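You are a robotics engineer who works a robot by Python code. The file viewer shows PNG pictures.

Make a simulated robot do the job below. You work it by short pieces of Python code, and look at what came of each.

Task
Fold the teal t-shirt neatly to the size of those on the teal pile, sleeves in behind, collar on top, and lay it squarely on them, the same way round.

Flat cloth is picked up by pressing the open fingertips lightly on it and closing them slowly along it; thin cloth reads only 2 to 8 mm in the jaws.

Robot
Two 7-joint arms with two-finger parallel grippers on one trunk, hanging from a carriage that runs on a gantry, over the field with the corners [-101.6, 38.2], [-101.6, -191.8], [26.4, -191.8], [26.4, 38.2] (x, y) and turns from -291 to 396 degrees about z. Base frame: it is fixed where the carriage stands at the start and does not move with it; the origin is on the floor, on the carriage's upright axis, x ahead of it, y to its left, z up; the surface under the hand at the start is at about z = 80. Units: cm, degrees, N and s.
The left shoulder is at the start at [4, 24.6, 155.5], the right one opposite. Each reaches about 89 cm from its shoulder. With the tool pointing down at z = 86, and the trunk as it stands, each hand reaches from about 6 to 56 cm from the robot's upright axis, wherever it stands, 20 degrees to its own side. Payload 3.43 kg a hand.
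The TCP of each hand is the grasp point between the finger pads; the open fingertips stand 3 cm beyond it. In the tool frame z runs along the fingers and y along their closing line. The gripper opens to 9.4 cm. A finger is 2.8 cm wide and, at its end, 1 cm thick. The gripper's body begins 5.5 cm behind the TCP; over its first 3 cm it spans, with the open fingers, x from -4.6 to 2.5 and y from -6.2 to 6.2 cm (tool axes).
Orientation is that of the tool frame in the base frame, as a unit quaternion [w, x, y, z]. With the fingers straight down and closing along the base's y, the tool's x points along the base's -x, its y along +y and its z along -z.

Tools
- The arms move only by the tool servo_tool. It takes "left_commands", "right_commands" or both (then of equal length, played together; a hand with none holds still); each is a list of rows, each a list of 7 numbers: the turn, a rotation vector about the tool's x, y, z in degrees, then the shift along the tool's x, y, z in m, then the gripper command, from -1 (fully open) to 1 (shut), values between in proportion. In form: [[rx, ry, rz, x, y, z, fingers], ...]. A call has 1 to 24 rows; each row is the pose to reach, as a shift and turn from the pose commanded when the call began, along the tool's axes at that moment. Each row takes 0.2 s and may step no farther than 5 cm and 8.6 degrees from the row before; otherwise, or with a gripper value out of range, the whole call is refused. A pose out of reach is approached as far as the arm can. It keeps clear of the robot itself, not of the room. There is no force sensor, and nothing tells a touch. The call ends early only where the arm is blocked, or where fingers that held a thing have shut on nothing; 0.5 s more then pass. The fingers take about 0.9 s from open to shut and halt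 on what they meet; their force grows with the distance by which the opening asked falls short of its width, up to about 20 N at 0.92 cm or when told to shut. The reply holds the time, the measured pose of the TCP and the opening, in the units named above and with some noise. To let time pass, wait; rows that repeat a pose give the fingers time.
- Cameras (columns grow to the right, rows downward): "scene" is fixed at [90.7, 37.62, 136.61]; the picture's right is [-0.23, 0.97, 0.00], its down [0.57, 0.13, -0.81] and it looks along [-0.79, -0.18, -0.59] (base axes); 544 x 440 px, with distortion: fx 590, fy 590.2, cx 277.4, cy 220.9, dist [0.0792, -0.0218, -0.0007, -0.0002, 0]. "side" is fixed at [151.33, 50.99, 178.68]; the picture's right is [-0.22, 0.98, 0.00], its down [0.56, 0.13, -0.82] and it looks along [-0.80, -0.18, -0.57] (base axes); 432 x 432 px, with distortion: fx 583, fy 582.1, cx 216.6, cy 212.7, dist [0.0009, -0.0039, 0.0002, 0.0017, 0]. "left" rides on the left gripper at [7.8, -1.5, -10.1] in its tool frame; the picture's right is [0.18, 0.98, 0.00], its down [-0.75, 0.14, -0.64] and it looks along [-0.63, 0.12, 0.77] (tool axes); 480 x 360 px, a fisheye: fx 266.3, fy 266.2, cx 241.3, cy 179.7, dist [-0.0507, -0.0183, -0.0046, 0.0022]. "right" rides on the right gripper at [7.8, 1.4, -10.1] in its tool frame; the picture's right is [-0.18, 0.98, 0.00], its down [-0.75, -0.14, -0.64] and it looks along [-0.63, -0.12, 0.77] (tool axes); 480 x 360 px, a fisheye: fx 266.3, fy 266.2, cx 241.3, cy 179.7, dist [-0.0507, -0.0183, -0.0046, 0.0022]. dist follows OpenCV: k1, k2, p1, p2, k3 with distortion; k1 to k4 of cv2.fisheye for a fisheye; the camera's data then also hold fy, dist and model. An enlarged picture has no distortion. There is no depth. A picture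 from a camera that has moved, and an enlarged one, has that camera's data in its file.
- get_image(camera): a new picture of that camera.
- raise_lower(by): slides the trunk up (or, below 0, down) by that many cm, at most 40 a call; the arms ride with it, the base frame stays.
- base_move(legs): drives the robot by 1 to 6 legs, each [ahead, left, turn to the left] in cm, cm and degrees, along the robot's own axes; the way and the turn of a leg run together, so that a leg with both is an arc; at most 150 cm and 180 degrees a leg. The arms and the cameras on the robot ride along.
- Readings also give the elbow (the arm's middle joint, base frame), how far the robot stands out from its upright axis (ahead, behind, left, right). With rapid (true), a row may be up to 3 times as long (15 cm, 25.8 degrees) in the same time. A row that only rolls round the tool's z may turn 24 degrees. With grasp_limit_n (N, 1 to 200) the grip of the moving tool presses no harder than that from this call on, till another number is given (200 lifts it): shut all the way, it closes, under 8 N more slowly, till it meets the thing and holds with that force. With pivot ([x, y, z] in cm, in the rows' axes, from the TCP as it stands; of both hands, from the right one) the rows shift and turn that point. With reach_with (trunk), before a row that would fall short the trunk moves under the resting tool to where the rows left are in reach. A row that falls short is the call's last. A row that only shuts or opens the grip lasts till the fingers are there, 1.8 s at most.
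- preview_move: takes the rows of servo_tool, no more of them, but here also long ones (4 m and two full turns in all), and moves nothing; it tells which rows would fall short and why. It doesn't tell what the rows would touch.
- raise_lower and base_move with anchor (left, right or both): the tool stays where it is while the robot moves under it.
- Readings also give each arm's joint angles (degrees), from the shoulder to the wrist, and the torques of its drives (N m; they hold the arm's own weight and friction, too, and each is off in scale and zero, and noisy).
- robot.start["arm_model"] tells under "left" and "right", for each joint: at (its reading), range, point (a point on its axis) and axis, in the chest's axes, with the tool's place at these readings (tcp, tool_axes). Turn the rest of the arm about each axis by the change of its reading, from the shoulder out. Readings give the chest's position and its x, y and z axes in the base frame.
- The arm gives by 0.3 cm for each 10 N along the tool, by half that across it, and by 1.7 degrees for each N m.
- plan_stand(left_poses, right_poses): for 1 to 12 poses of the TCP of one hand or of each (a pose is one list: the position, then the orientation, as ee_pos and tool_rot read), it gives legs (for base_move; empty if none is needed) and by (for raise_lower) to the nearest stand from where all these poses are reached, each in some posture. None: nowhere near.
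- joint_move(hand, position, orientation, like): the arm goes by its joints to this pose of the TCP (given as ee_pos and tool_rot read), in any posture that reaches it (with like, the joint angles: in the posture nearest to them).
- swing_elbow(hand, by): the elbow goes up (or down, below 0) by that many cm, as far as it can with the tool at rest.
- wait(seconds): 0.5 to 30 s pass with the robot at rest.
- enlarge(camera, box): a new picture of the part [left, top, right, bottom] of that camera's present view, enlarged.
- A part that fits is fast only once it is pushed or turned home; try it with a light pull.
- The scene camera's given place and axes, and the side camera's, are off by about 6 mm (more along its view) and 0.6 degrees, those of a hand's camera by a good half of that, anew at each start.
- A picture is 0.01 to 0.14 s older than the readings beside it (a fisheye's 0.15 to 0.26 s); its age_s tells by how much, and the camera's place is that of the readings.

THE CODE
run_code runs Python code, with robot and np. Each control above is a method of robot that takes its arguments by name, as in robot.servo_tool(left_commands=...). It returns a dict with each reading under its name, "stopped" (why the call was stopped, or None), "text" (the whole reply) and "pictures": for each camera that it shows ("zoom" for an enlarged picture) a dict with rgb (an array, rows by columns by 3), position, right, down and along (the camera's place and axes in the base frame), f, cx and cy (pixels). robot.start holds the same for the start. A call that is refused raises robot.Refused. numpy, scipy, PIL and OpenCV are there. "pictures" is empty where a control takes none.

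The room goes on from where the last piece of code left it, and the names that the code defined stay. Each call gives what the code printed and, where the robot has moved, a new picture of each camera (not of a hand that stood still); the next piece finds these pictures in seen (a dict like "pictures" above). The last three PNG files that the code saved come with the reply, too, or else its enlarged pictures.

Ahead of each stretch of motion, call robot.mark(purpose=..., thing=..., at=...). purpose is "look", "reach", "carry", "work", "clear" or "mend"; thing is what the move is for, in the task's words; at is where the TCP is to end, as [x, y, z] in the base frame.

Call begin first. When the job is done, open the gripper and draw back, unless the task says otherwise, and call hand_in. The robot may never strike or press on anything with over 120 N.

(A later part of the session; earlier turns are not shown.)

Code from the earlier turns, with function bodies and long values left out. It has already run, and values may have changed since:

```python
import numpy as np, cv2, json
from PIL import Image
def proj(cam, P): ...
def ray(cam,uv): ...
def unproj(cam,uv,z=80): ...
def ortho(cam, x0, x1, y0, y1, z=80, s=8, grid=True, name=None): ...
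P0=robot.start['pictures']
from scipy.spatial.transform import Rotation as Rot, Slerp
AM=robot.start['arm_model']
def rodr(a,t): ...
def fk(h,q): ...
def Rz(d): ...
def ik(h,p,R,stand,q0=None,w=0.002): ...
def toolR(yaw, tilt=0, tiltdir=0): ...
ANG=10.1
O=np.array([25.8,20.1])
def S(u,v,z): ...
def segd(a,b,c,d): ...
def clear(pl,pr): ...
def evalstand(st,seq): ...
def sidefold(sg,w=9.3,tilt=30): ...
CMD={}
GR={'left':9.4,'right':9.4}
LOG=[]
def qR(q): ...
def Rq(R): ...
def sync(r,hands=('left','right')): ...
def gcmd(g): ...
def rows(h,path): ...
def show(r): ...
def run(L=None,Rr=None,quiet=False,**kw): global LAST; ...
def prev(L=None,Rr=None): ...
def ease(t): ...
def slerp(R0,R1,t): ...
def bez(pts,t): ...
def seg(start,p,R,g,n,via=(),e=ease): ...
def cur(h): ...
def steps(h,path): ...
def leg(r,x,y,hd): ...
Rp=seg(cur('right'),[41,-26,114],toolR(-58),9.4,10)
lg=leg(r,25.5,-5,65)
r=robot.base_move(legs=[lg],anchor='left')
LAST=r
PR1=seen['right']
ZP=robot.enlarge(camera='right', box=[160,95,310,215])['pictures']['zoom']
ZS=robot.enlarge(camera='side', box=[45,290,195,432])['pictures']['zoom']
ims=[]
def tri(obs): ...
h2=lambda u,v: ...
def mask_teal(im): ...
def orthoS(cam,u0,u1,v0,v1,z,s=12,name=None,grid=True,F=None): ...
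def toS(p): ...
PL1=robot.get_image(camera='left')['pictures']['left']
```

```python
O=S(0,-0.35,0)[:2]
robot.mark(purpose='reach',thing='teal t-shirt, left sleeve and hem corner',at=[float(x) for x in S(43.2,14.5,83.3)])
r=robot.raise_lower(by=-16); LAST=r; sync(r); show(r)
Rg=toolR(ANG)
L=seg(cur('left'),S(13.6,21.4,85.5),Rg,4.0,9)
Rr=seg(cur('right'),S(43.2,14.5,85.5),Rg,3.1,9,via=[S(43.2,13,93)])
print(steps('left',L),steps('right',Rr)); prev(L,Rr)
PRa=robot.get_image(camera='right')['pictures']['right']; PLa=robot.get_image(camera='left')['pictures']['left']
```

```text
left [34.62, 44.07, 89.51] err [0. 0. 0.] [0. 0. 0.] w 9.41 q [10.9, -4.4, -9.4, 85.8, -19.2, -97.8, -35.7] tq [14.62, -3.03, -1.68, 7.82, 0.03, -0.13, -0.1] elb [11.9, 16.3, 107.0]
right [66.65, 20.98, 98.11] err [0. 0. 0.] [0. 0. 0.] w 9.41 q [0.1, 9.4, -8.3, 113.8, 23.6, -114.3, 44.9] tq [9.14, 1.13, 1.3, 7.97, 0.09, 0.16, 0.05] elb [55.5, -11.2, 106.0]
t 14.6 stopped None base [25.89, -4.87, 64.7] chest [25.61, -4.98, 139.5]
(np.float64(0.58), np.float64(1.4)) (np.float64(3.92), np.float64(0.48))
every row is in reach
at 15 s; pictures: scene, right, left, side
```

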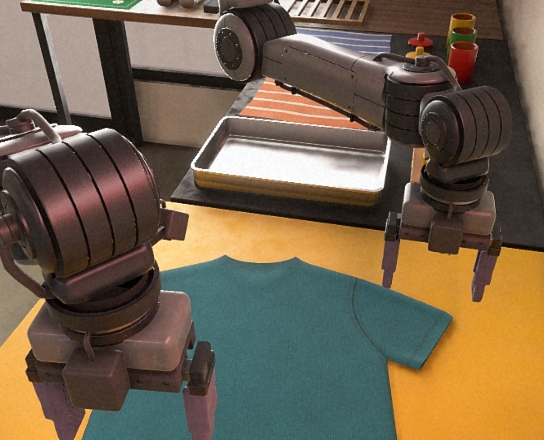

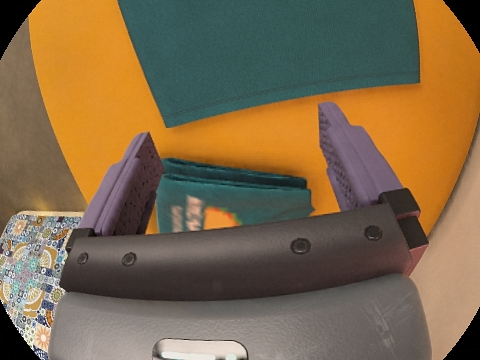

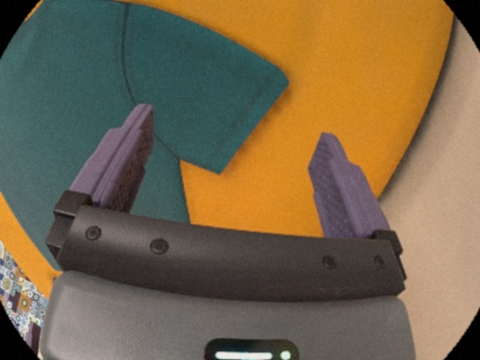

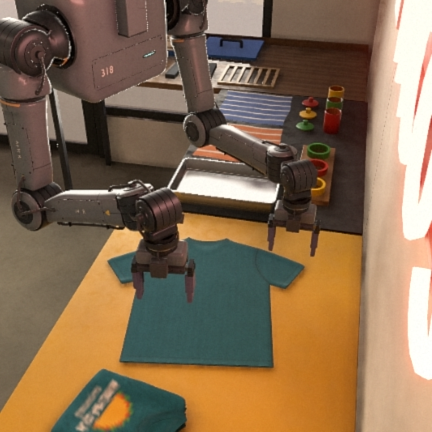

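```python
ims=[]
ims.append(orthoS(PLa,0,25,8,32,80.4,s=20)); ims.append(orthoS(PL1,0,25,8,32,80.4,s=20))
Image.fromarray(np.hstack(ims)).save('o1.png')
ims=[orthoS(PRa,35,50,-20,20,80.4,s=20),orthoS(PR1,35,50,-20,20,80.4,s=20)]
Image.fromarray(np.vstack(ims)).save('o2.png')
def tips(h,r,w=None):
    p=np.array(r[h+'_ee_pos']); R=qR(r[h+'_tool_rot']); w=r[h+'_gripper_width'] if w is None else w
    return np.array([p+R@np.array([x,s*(w/2+t),3]) for s in (-1,1) for x,t in ((-1.4,0),(1.4,0),(1.4,1),(-1.4,1))])
def overlay(cam,pts,k=2):
    im=cv2.resize(cam['rgb'],None,fx=k,fy=k,interpolation=cv2.INTER_CUBIC)
    for u,v in proj(cam,pts): cv2.circle(im,(int((u+.5)*k),int((v+.5)*k)),2,(255,0,0),-1)
    return im
Image.fromarray(np.vstack([overlay(PLa,tips('left',LAST),3)[200:650,300:1200],overlay(PRa,tips('right',LAST),3)[200:650,300:1200]])).save('o3.png')
```

```text
at 15 s; pictures: o1.png, o2.png, o3.png
```

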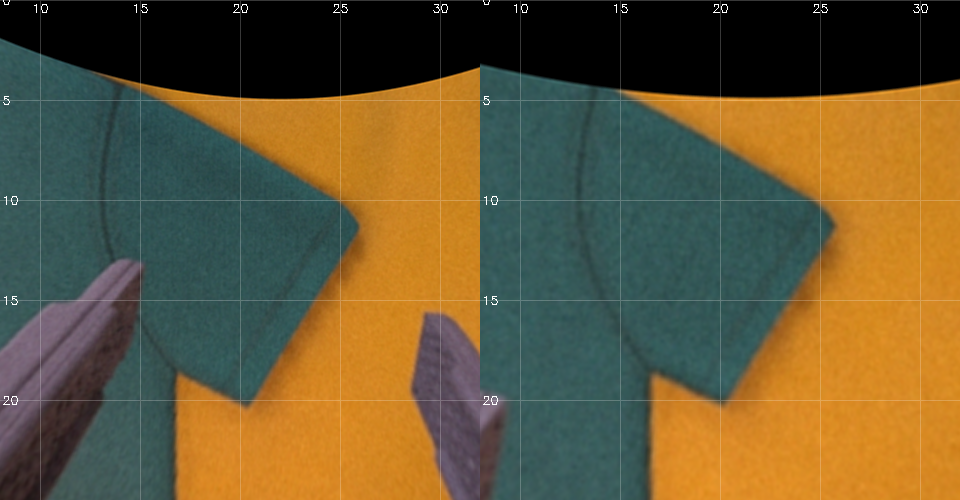

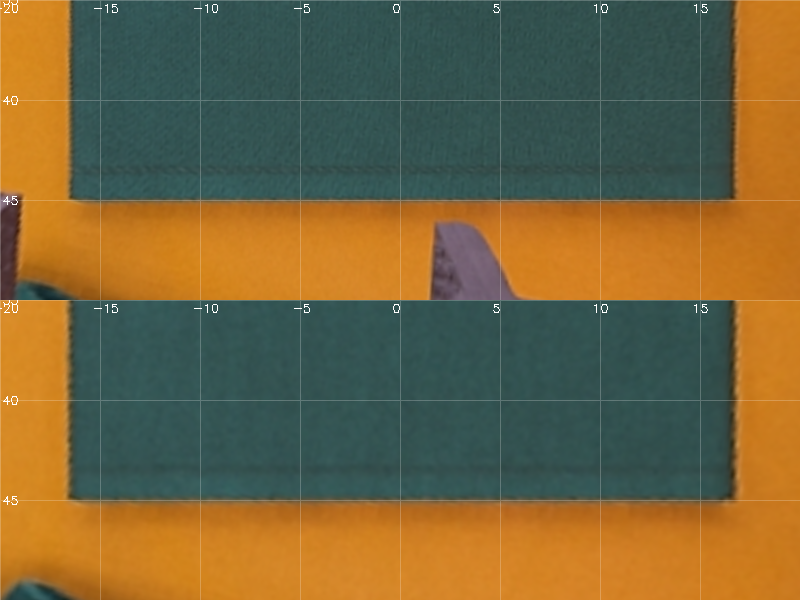

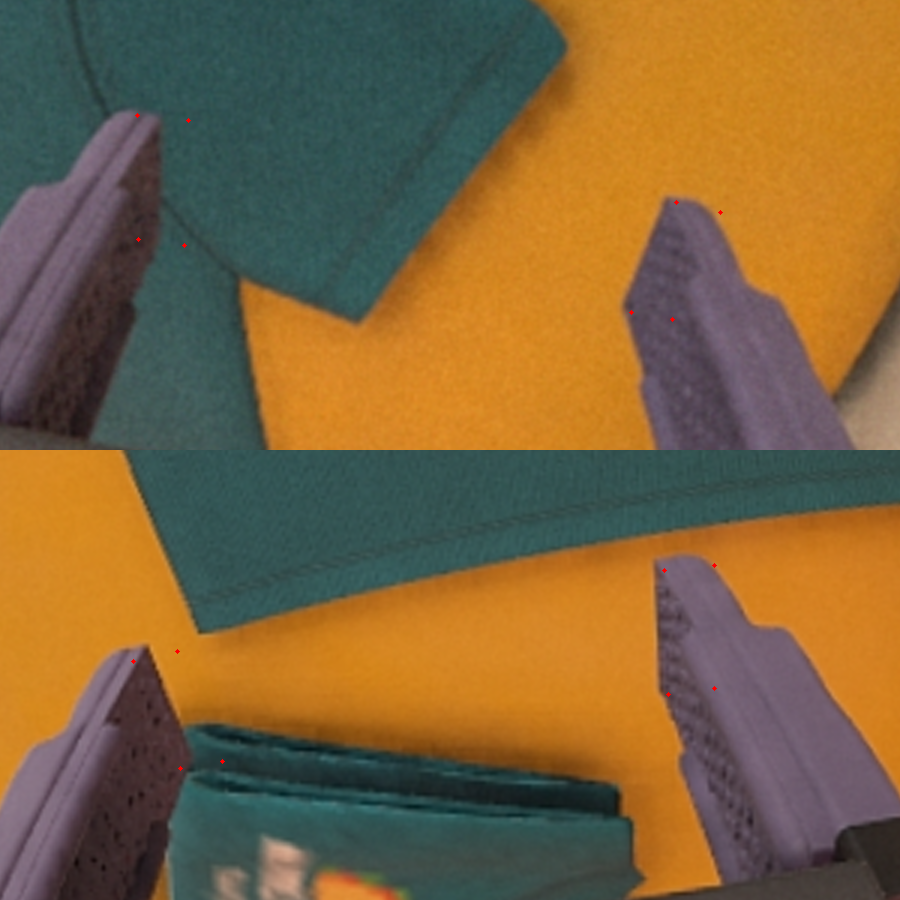

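```python
O=S(0,0.35,0)[:2]
L=seg(cur('left'),S(13.6,21.6,83.7),Rg,4.0,11,via=[S(13.6,21.6,88)])
Rr=seg(cur('right'),S(43.4,14.6,83.7),Rg,3.1,11,via=[S(43.4,12,95),S(43.4,14.6,89)])
print(steps('left',L),steps('right',Rr))
r=run(L,Rr)
a=robot.get_image(camera='left')['pictures']['left']; b=robot.get_image(camera='right')['pictures']['right']
za=robot.enlarge(camera='left',box=[150,50,330,185])['pictures']['zoom']; zb=robot.enlarge(camera='right',box=[150,50,330,185])['pictures']['zoom']
Image.fromarray(np.hstack([za['rgb'],zb['rgb']])).save('z1.png')
```

```text
(np.float64(0.74), np.float64(1.15)) (np.float64(3.86), np.float64(0.39))
left [35.37, 43.83, 83.6] err [-0.03  0.08 -0.1 ] [-0.   0.2 -0.1] w 4.03 q [12.2, -2.5, -14.0, 75.5, -13.1, -88.0, -27.4] tq [14.49, -3.45, -0.69, 8.4, -0.01, -0.22, -0.06] elb [11.4, 17.3, 107.1]
right [65.97, 42.07, 83.63] err [ 0.   -0.01 -0.07] [-0.1 -0.   0.1] w 3.14 q [34.8, -7.6, -4.7, 41.9, 15.8, -76.8, 47.4] tq [19.17, -3.46, -1.01, 8.38, -0.04, 0.11, 0.07] elb [54.5, 9.8, 113.7]
t 17.3 stopped None base [25.89, -4.87, 64.7] chest [25.61, -4.98, 139.49]
at 17 s; pictures: scene, right, left, side, z1.png
```

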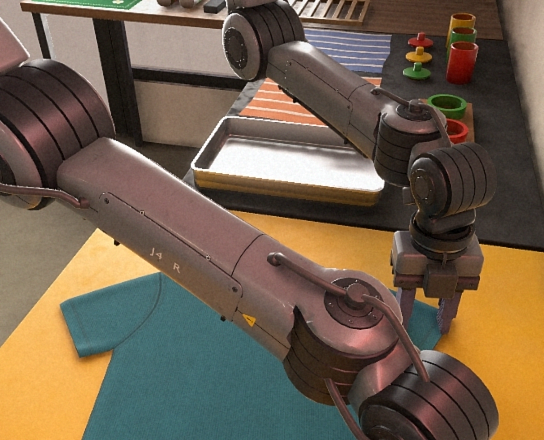

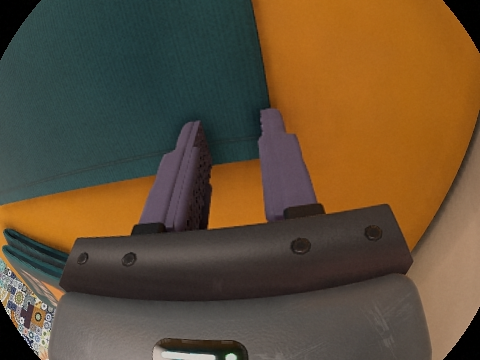

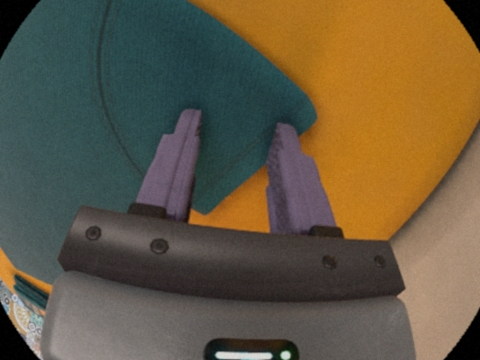

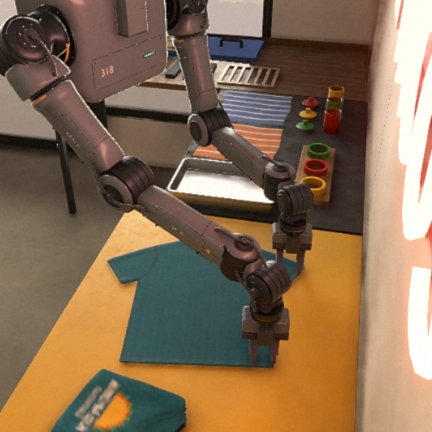

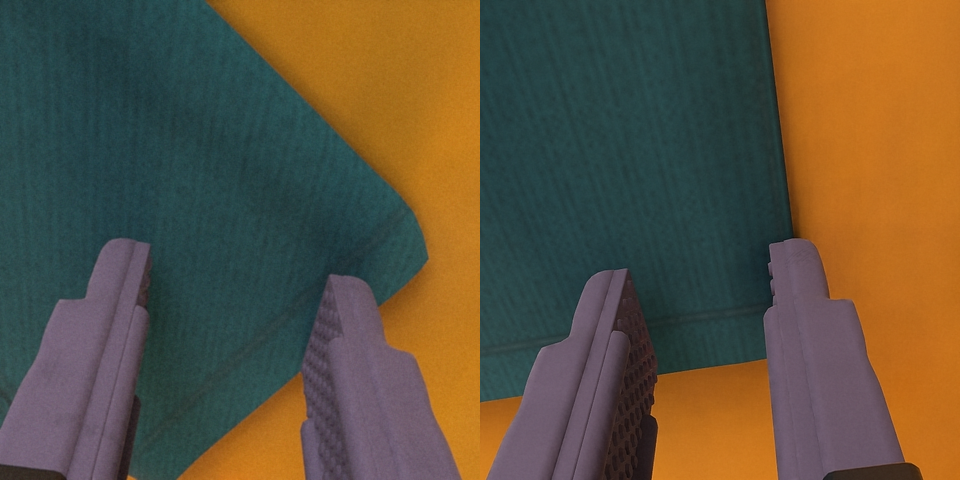

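```python
def jac(h,r):
    q=r[h+'_joint angles']; m=AM[h]; R=np.eye(3); t=np.zeros(3); ax=[];pt=[]
    for i in range(7):
        a=np.array(m['axis'][i]); a=a/np.linalg.norm(a); p=np.array(m['point'][i])
        pt.append(R@p+t); ax.append(R@a)
        Ri=rodr(a,np.radians(q[i]-m['at'][i])); t=R@(p-Ri@p)+t; R=R@Ri
    tcp=R@np.array(m['tcp'])+t
    return np.array([np.cross(a,(tcp-p)/100) for a,p in zip(ax,pt)])
def fz(h,r,r0):
    J=jac(h,r)[:,2]; d=np.array(r[h+'_joint torques'])-np.array(r0[h+'_joint torques'])
    return round(float(-J@d/(J@J)),1)
r0=LAST
def dz(h,z): 
    p,R,g=cur(h); p=p.copy(); p[2]=z; return (p,R,g)
for z in (83.3,83.05):
    r=run([dz('left',z)],[dz('right',z)],quiet=True)
    print(z,r['left_ee_pos'],r['right_ee_pos'],fz('left',r,r0),fz('right',r,r0))
    if max(fz('left',r,r0),fz('right',r,r0))>5: break
show(r)
za=robot.enlarge(camera='left',box=[150,50,330,185])['pictures']['zoom']; zb=robot.enlarge(camera='right',box=[150,50,330,185])['pictures']['zoom']
Image.fromarray(np.hstack([za['rgb'],zb['rgb']])).save('z1.png')
```

```text
83.3 [35.4, 43.83, 83.31] [65.99, 42.07, 83.26] 0.9 1.4
83.05 [35.43, 43.83, 83.23] [66.01, 42.15, 83.22] 4.5 4.2
left [35.43, 43.83, 83.23] err [0.03 0.08 0.18] [ 0.1  0.2 -0. ] w 4.03 q [12.3, -2.4, -14.3, 74.7, -13.0, -87.3, -27.2] tq [12.35, -2.94, -1.37, 6.96, 0.01, 0.07, 0.0] elb [11.3, 17.4, 107.1]
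right [66.01, 42.15, 83.22] err [0.04 0.07 0.17] [-0.2 -0.   0.1] w 3.14 q [35.5, -7.7, -4.4, 40.0, 15.5, -75.7, 47.7] tq [17.07, -3.45, -1.01, 6.43, -0.04, 0.5, 0.11] elb [54.7, 10.1, 114.0]
t 18.3 stopped None base [25.89, -4.88, 64.7] chest [25.61, -4.96, 139.52]
at 18 s; pictures: scene, right, left, side, z1.png
```

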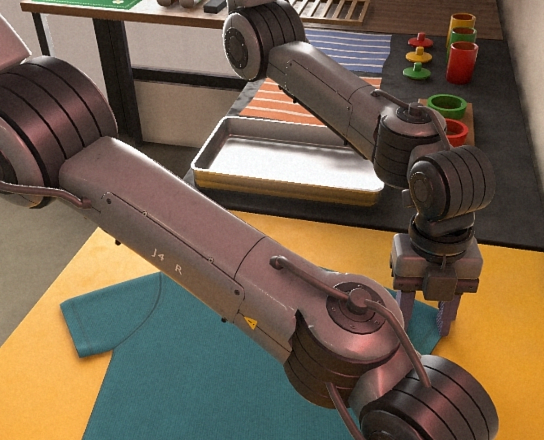

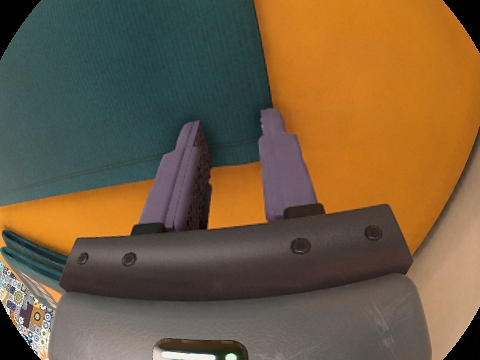

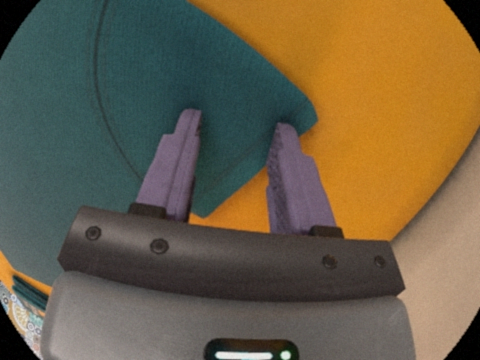

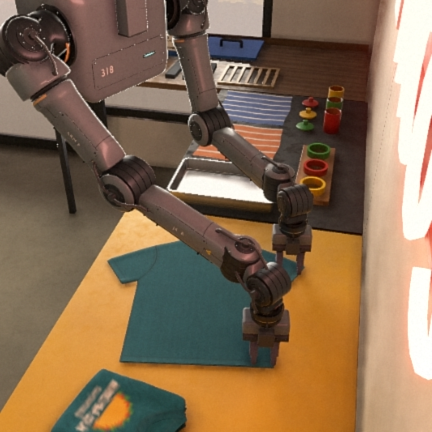

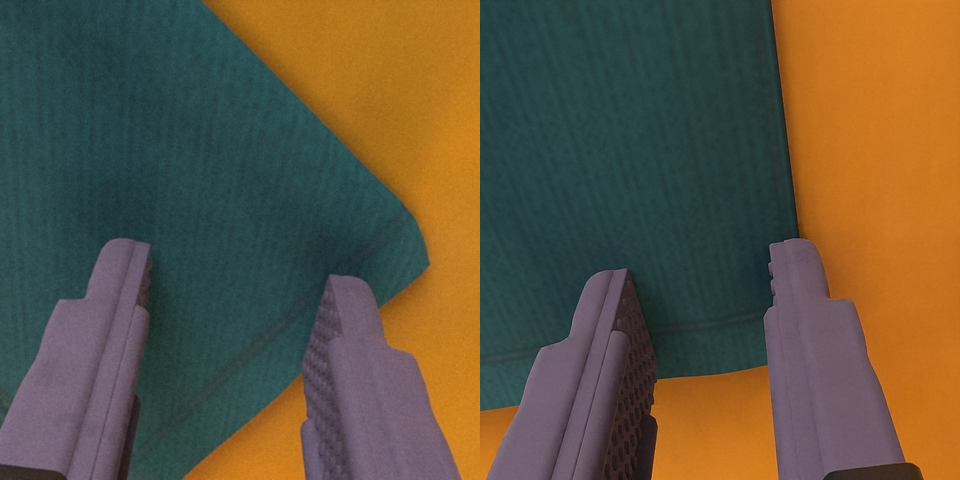

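```python
def pinch(h,d,n,gend=0.5,lag=1):
    p,R,g=cur(h); d=np.array(d,float); out=[]
    gs=np.maximum(g-max(g/n,0.38)*np.arange(1,n+1),0); gs[gs<0.3]=0
    gs=np.r_[gs,[0]*(lag+1)]
    for i in range(len(gs)):
        gl=g if i<lag else gs[i-lag]
        out.append((p+d*(g-max(gl,gend))/2,R,float(gs[i])))
    return out
eV=S(0,1,0)-S(0,0,0); eU=S(1,0,0)-S(0,0,0)
robot.mark(purpose='work',thing='teal t-shirt, pinch left sleeve and hem corner',at=[float(x) for x in S(43.4,13.3,83.05)])
r=run(pinch('left',-eV,10),pinch('right',-eV,10))
def zooms(box=[150,50,330,185],name='z1.png'):
    za=robot.enlarge(camera='left',box=box)['pictures']['zoom']; zb=robot.enlarge(camera='right',box=box)['pictures']['zoom']
    Image.fromarray(np.hstack([za['rgb'],zb['rgb']])).save(name); return za,zb
zooms()
Image.fromarray(robot.enlarge(camera='side',box=[210,250,330,380])['pictures']['zoom']['rgb']).save('z2.png')
```

```text
left [35.76, 42.32, 83.24] err [0.05 0.29 0.19] [ 0.5 -0.1  0.1] w 0.45 q [10.2, -2.1, -16.1, 77.4, -12.4, -87.4, -25.8] tq [10.79, -3.61, -1.74, 5.97, -0.08, -0.4, -0.03] elb [10.8, 16.3, 106.7]
right [66.24, 41.06, 83.24] err [0.04 0.26 0.19] [ 0.  -0.1 -0.2] w 0.45 q [32.3, -7.0, -4.8, 45.3, 16.3, -77.6, 46.7] tq [15.88, -1.7, -0.93, 6.13, 0.18, -0.05, 0.09] elb [54.4, 8.6, 112.8]
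t 21.8 stopped None base [25.89, -4.87, 64.7] chest [25.62, -4.9, 139.5]
at 22 s; pictures: scene, right, left, side, z1.png, z2.png
```

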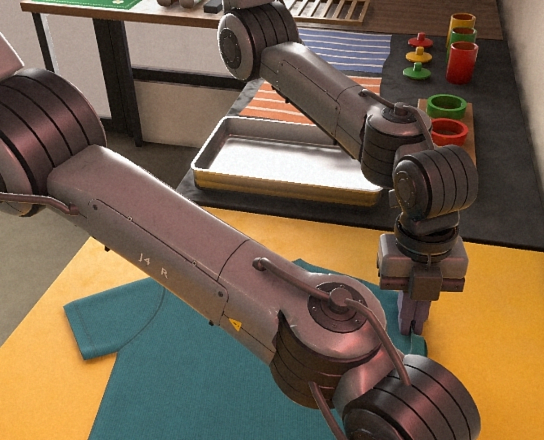

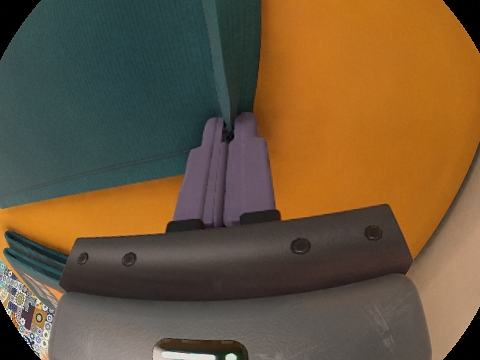

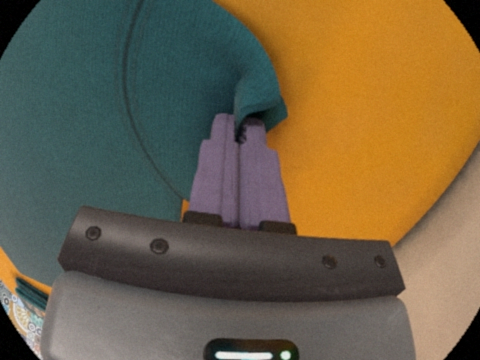

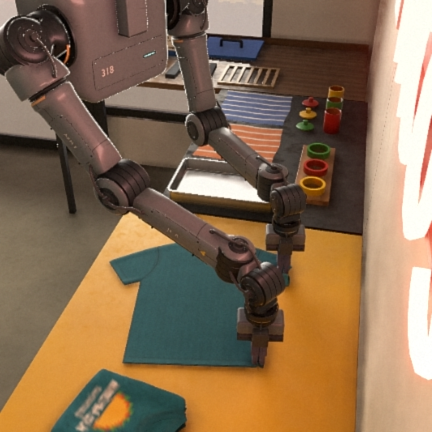

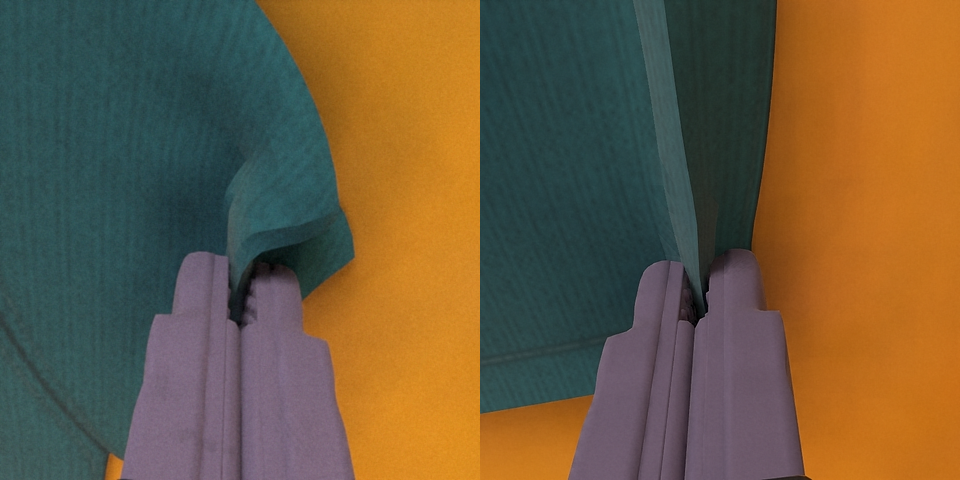

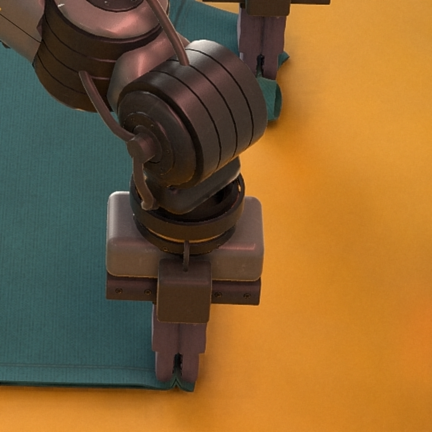

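```python
def edges(cam,us=(11.3,25,30,35,40,44),vs=(-14,-9,0,9),z=80.4):
    im=orthoS(cam,-5,50,-30,30,z,s=10,grid=False); m=mask_teal(im)
    o=[]
    for u in us:
        row=np.where(m[int((u+5)*10)])[0]
        o.append((u,)+((round(row[0]/10-30,1),round(row[-1]/10-30,1)) if len(row) else ()))
    print([tuple(float(x) for x in t) for t in o])
    o=[]
    for v in vs:
        col=np.where(m[:,int((v+30)*10)])[0]
        o.append((v,)+((round(col[0]/10-5,1),round(col[-1]/10-5,1)) if len(col) else ()))
    print('   ',[tuple(float(x) for x in t) for t in o])
for c in ('side','scene'):
    print(c); edges(P0[c]); edges(seen[c])
Image.fromarray(np.hstack([orthoS(P0['side'],-5,50,-30,30,80.4,s=10),orthoS(seen['side'],-5,50,-30,30,80.4,s=10)])).save('o1.png')
print(toS(LAST['left_ee_pos']),toS(LAST['right_ee_pos']))
```

```text
side
[(11.3, -25.3, 25.2), (25.0, -16.2, 16.1), (30.0, -16.2, 16.2), (35.0, -16.2, 16.2), (40.0, -16.2, 16.2), (44.0, -16.2, 16.2)]
    [(-14.0, 5.0, 49.9), (-9.0, 2.9, 44.8), (0.0, 2.2, 44.7), (9.0, 2.9, 44.8)]
[(11.3, -24.4, 0.0), (25.0, -15.6, 10.3), (30.0, -15.6, 8.6), (35.0, -15.5, 8.5), (40.0, -15.5, 11.7), (44.0, -15.5, 11.9)]
    [(-14.0, 5.5, 49.9), (-9.0, 3.4, 45.0), (0.0, 11.3, 45.0), (9.0, 21.3, 44.8)]
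scene
[(11.3, -25.6, 24.9), (25.0, -16.8, 16.4), (30.0, -16.7, -16.0), (35.0,), (40.0,), (44.0,)]
    [(-14.0, 2.7, 29.9), (-9.0, 0.6, 29.7), (0.0, 0.2, 29.3), (9.0, 0.8, 28.8)]
[(11.3, -25.2, 18.7), (25.0, -16.2, 10.4), (30.0,), (35.0,), (40.0,), (44.0,)]
    [(-14.0, 5.5, 29.9), (-9.0, 9.6, 29.7), (0.0, 17.1, 29.3), (9.0, 0.9, 28.8)]
[13.70230033 20.12900807] [43.48899518 13.54335625]
at 22 s; pictures: o1.png
```

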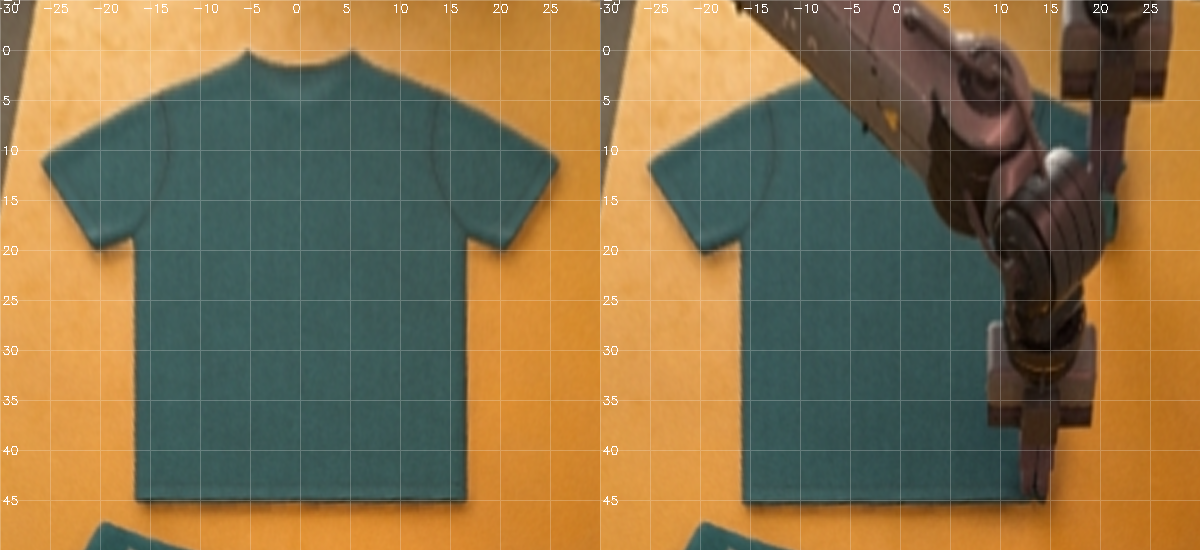

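```python
O=S(0.2,0.65,0)[:2]
def tip(h):
    p,R,g=cur(h); return p+3*R[:,2]
def foldarc(h,u1,v1,z1,H,T,tdir,n,yaw=None):
    t0=tip(h); u0,v0=toS(t0); z0=t0[2]; R0=CMD[h][1]; out=[]
    R1=toolR(ANG if yaw is None else yaw,T,tdir)
    for i in range(1,n+1):
        f=ease(i/n); a=np.pi*f; s=(1-np.cos(a))/2
        s=0.75*s+0.25*f
        p=S(u0+(u1-u0)*s,v0+(v1-v0)*s,z0+(z1-z0)*s+H*np.sin(a))
        R=slerp(R0,R1,f)
        out.append((p-3*R[:,2],R,0.0))
    return out
L=foldarc('left',13.6,-0.4,82.3,6.8,35,ANG-90,18)
Rr=foldarc('right',43.2,5.0,82.4,2.2,50,ANG-90,18)
print(steps('left',L),steps('right',Rr)); prev(L,Rr)
for (p,R,g),(p2,R2,g2) in zip(L,Rr):
    a=p+3*R[:,2]; b=p2+3*R2[:,2]
    print(toS(a).round(1),round(a[2],1),toS(b).round(1),round(b[2],1),round(np.linalg.norm(a-b),1))
```

```text
(np.float64(2.08), np.float64(2.42)) (np.float64(0.94), np.float64(3.46))
every row is in reach
[13.4 19. ] 80.8 [43.2 12.6] 80.3 30.5
[13.4 18.7] 81.7 [43.2 12.4] 80.6 30.5
[13.4 18.1] 82.7 [43.2 12.2] 81.0 30.4
[13.4 17.3] 83.8 [43.2 11.9] 81.4 30.4
[13.4 16.2] 84.9 [43.2 11.5] 81.9 30.3
[13.4 14.8] 86.0 [43.2 10.9] 82.3 30.2
[13.5 13.2] 86.9 [43.2 10.3] 82.8 30.2
[13.5 11.3] 87.6 [43.2  9.6] 83.1 30.1
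[13.5  9.4] 88.0 [43.2  8.8] 83.4 30.1
[13.5  7.5] 88.0 [43.2  8.1] 83.6 30.0
[13.5  5.6] 87.8 [43.2  7.4] 83.7 30.0
[13.6  4. ] 87.2 [43.2  6.7] 83.6 30.0
[13.6  2.6] 86.5 [43.2  6.2] 83.5 30.0
[13.6  1.5] 85.6 [43.2  5.8] 83.3 30.0
[13.6  0.7] 84.7 [43.2  5.4] 83.1 30.0
[13.6  0.1] 83.8 [43.2  5.2] 82.8 30.1
[13.6 -0.2] 83.0 [43.2  5.1] 82.6 30.1
[13.6 -0.4] 82.3 [43.2  5. ] 82.4 30.1
at 22 s; pictures: scene, side
```

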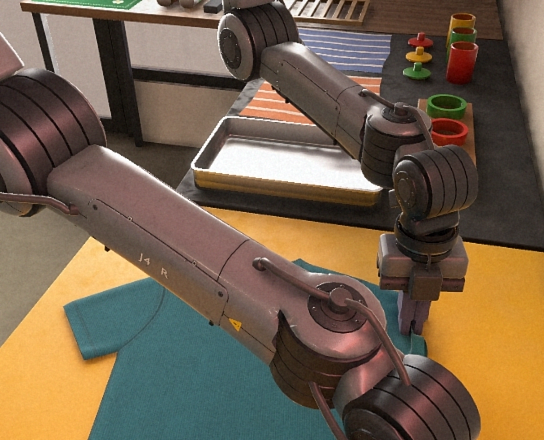

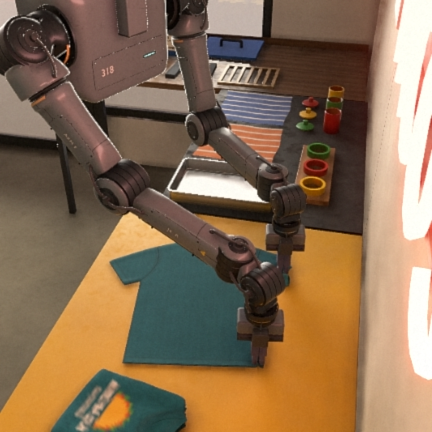

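```python
def foldarc(h,u1,v1,z1,H,T,tdir,n,yaw=None):
    t0=tip(h); u0,v0=toS(t0); z0=t0[2]+0.2; R0=CMD[h][1]; out=[]
    R1=toolR(ANG if yaw is None else yaw,T,tdir)
    for i in range(1,n+1):
        f=ease(i/n); a=np.pi*f; s=(1-np.cos(a))/2
        s=0.75*s+0.25*f
        p=S(u0+(u1-u0)*s,v0+(v1-v0)*s,z0+(z1-z0)*s+H*np.sin(a))
        R=slerp(R0,R1,f)
        out.append((p-3*R[:,2],R,0.0))
    return out
L=foldarc('left',13.6,-0.4,82.3,6.8,35,ANG-90,18)
Rr=foldarc('right',43.2,5.0,82.4,2.2,50,ANG-90,18)
robot.mark(purpose='work',thing='teal t-shirt, fold left side and sleeve in',at=[float(x) for x in L[-1][0]])
r=run(L,Rr)
def look(z=80.8):
    a=robot.enlarge(camera='side',box=[100,220,300,390])['pictures']['zoom']
    b=robot.enlarge(camera='scene',box=[150,220,430,440])['pictures']['zoom']
    Image.fromarray(cv2.resize(a['rgb'],None,fx=2,fy=2,interpolation=cv2.INTER_CUBIC)).save('z1.png')
    Image.fromarray(np.hstack([orthoS(a,-5,50,-28,28,z,s=11),orthoS(b,-5,50,-28,28,z,s=11)])).save('o1.png')
    return a,b
look();
```

```text
left [39.61, 21.1, 84.62] err [-0.03  0.03 -0.14] [ 0.3 -0.2  0.1] w 0.42 q [28.7, 9.5, -96.2, 90.7, -1.0, -100.8, 37.7] tq [9.94, -6.06, 4.04, 6.55, 0.43, -0.65, -0.06] elb [9.6, 24.7, 109.6]
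right [67.95, 31.0, 84.29] err [ 0.01 -0.01 -0.04] [ 0.1  0.1 -0.2] w 0.42 q [0.8, -5.2, 27.3, 80.1, -51.9, -37.8, 74.1] tq [9.48, 1.32, -0.99, 8.44, -0.4, 0.78, 0.08] elb [49.4, -8.2, 105.7]
t 26.7 stopped None base [25.89, -4.87, 64.7] chest [25.61, -4.98, 139.49]
at 27 s; pictures: scene, right, left, side, z1.png, o1.png
```

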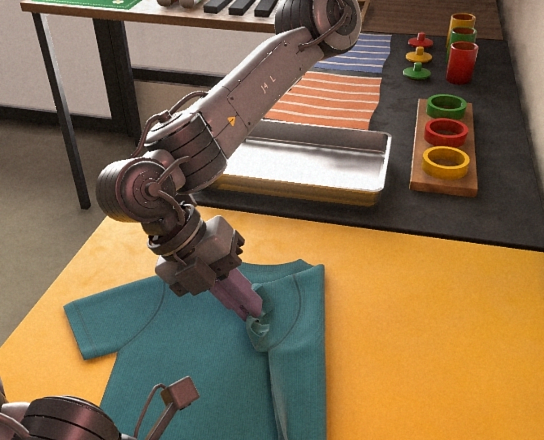

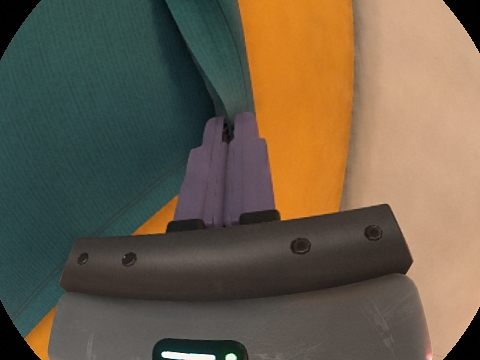

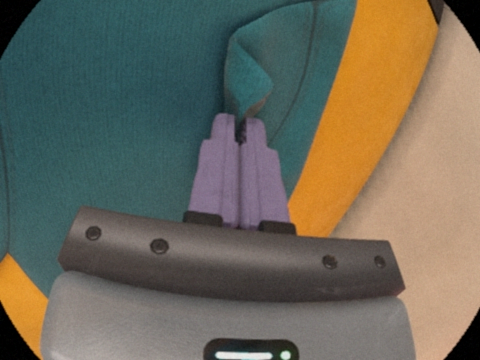

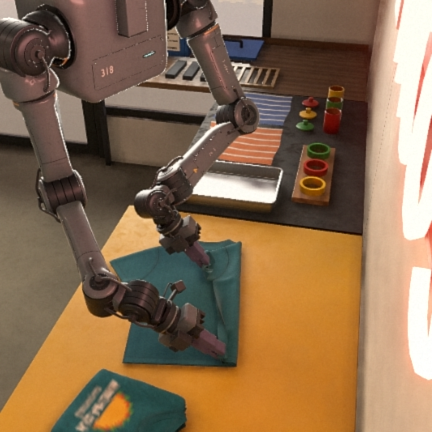

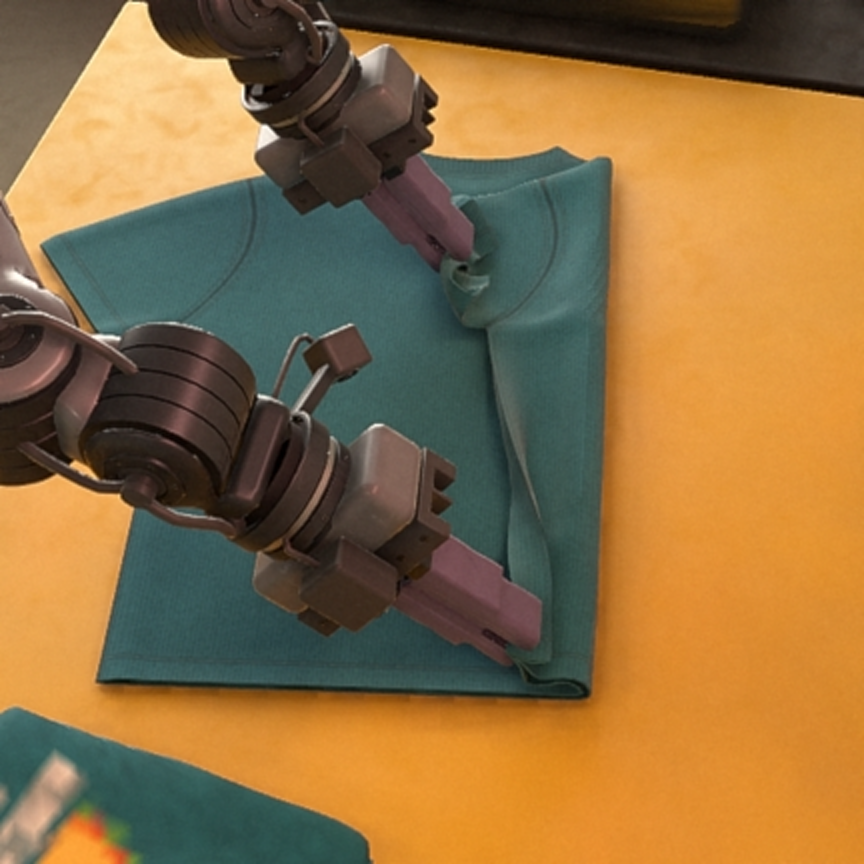

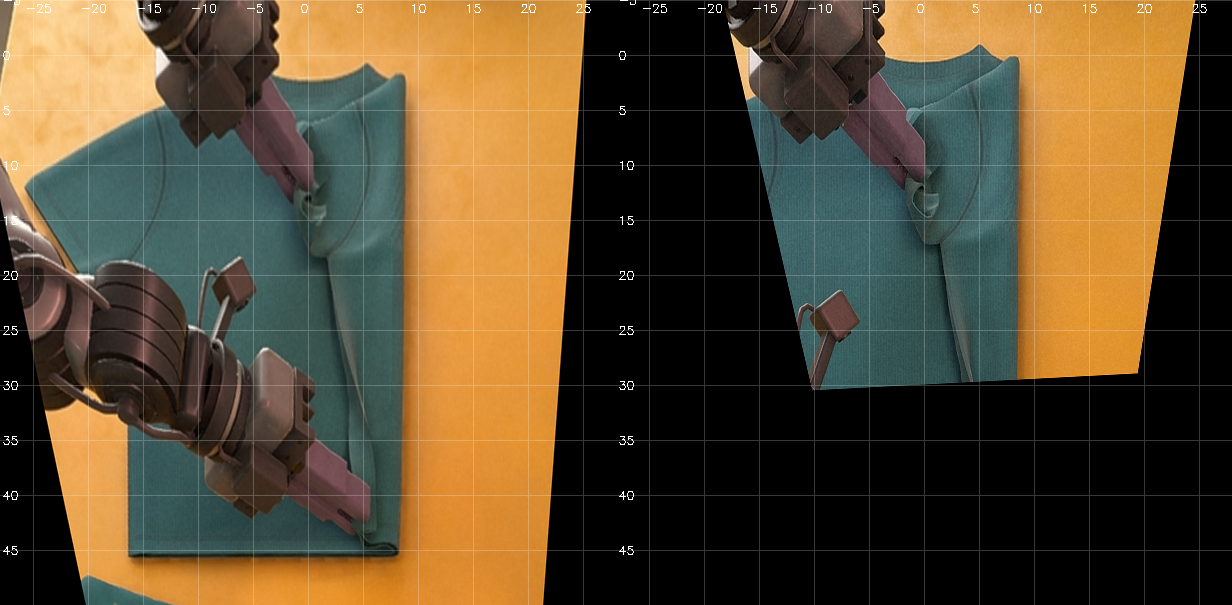

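```python
a=robot.enlarge(camera='scene',box=[205,265,315,355])['pictures']['zoom']
b=robot.enlarge(camera='side',box=[185,310,257,382])['pictures']['zoom']
Image.fromarray(a['rgb']).save('z2.png'); Image.fromarray(b['rgb']).save('z3.png')
zooms(box=[150,0,330,150]);
```

```text
at 27 s; pictures: z2.png, z3.png, z1.png
```

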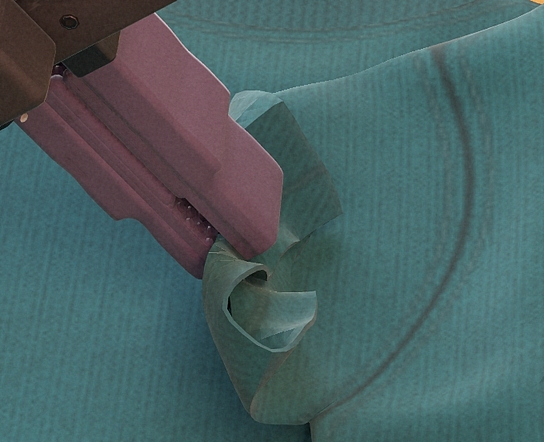

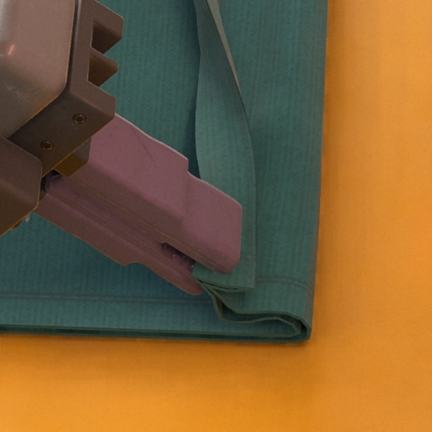

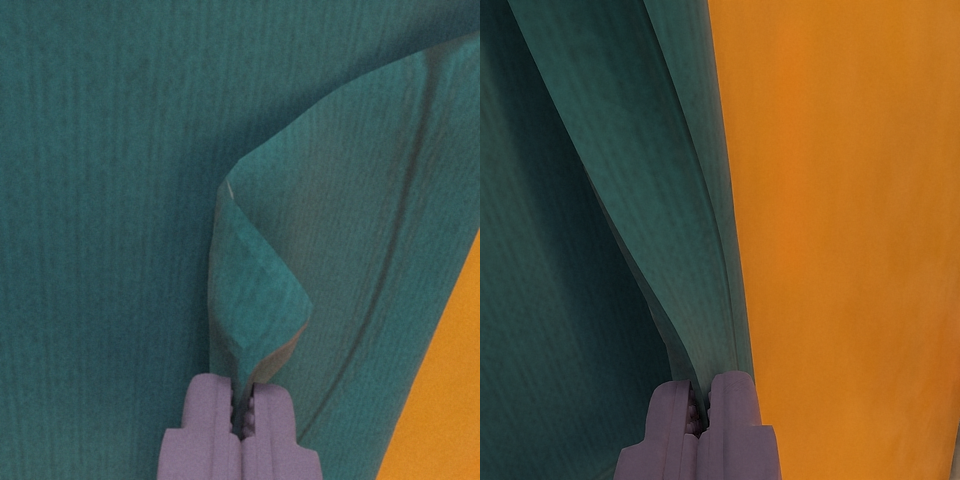

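```python
def tipseg(start,pt,R,g,n,via=(),e=ease):
    p0,R0,g0=start; t0=p0+3*R0[:,2]; out=[]
    for i in range(1,n+1):
        f=e(i/n); Ri=slerp(R0,R,f); t=bez([t0,*via,pt],f)
        out.append((t-3*Ri[:,2],Ri,g0+(g-g0)*i/n))
    return out
def release(h,d,gs,lift):
    p,R,g=cur(h); n=len(gs)
    return [(p+np.array(d)*(i+1)/n+np.array([0,0,lift*(i+1)/n]),R,gs[i]) for i in range(n)]
L=release('left',-0.3*eV,[1.5,2.5,3.2,3.2],0.2); Rr=release('right',0*eV,[1.3,2.2,2.8,2.8],0.45)
L+=tipseg(L[-1],S(13.6,-21.6,83.0),Rg,4.0,14,via=[S(13.6,-8,82.6),S(13.6,-14,87)])
Rr+=tipseg(Rr[-1],S(43.4,-14.6,83.0),Rg,3.1,14,via=[S(43.2,-2,83.0),S(43.4,-8,86.5)])
print(steps('left',L),steps('right',Rr)); prev(L,Rr)
```

```text
(np.float64(1.69), np.float64(3.11)) (np.float64(1.56), np.float64(4.45))
every row is in reach
at 27 s; pictures: scene, side
```

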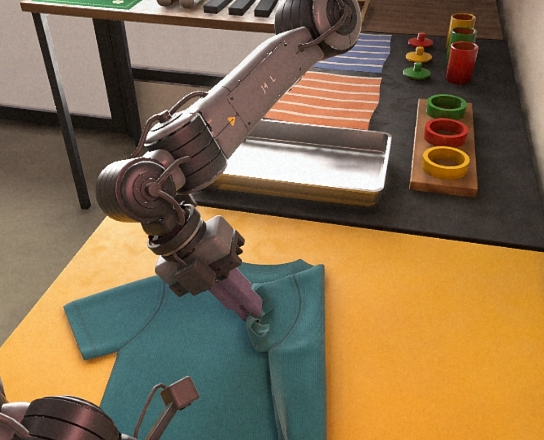

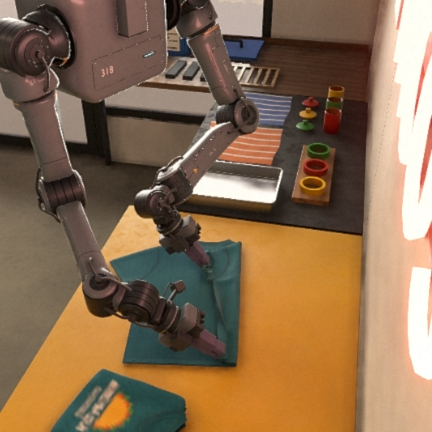

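```python
robot.mark(purpose='clear',thing='teal t-shirt, left side flap',at=[float(x) for x in L[8][0]])
r=run(L[:9],Rr[:9]); Lrest,Rrest=L[9:],Rr[9:]
look();
```

```text
left [40.76, 14.64, 86.18] err [-0.04  0.04 -0.09] [ 0.2 -0.1  0.1] w 3.52 q [19.9, 8.0, -88.7, 95.8, -0.7, -101.1, 32.5] tq [8.04, -6.69, 2.56, 7.59, 0.36, -0.44, -0.06] elb [8.6, 20.4, 107.6]
right [69.06, 25.17, 86.11] err [ 0.03 -0.02 -0.08] [ 0.2 -0.2  0.1] w 2.82 q [-2.4, -3.7, 27.1, 92.5, -59.0, -57.4, 85.6] tq [8.72, 2.02, -0.63, 8.18, -0.15, 0.64, 0.1] elb [49.5, -10.3, 105.5]
t 29.1 stopped None base [25.89, -4.87, 64.7] chest [25.61, -4.97, 139.49]
at 29 s; pictures: scene, right, left, side, z1.png, o1.png
```

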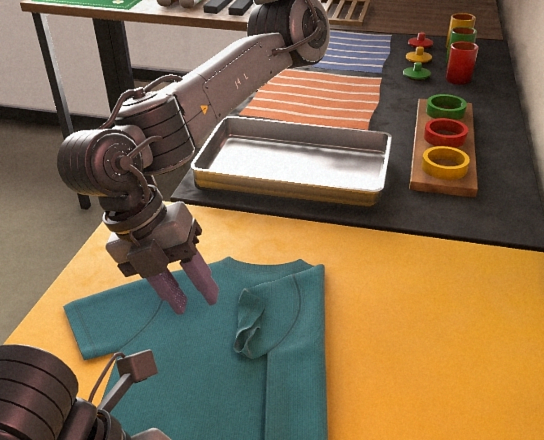

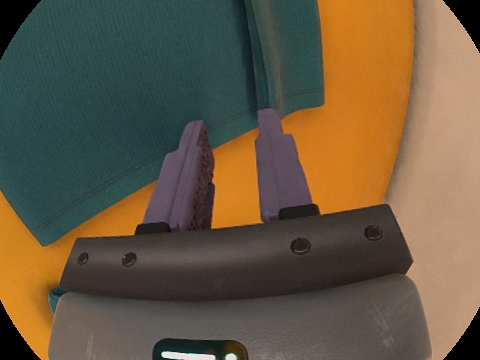

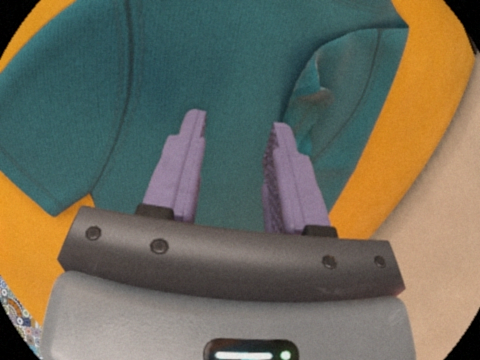

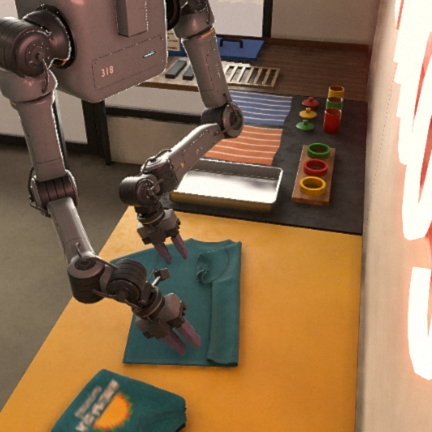

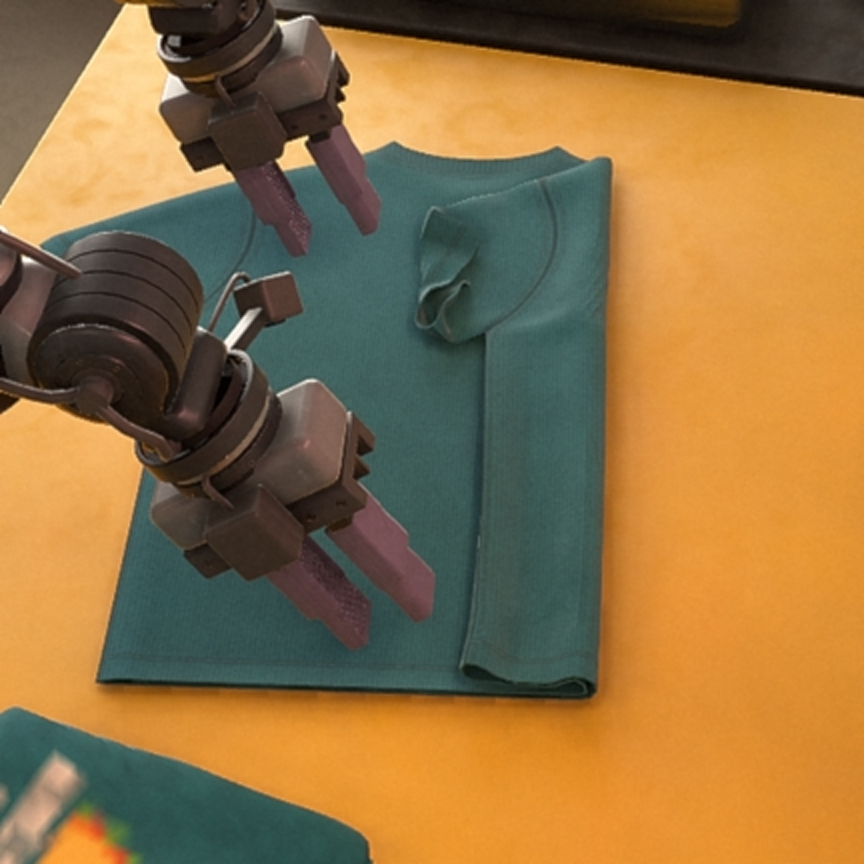

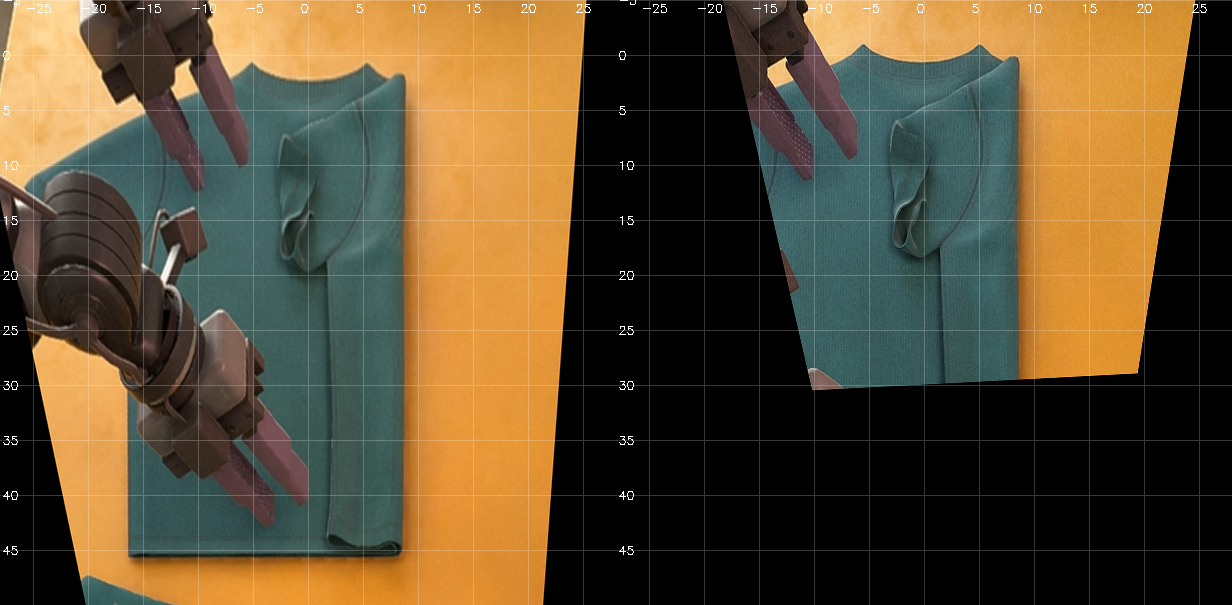

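```python
a=robot.enlarge(camera='scene',box=[205,272,315,362])['pictures']['zoom']
b=robot.enlarge(camera='side',box=[172,232,244,304])['pictures']['zoom']
c=robot.enlarge(camera='left',box=[250,20,410,180])['pictures']['zoom']
ZA,ZB,ZC=a,b,c
for n,x in (('z1',a),('z2',b),('z3',c)): Image.fromarray(cv2.resize(x['rgb'],None,fx=2,fy=2,interpolation=cv2.INTER_CUBIC)).save(n+'.png')
```

```text
at 29 s; pictures: z1.png, z2.png, z3.png
```

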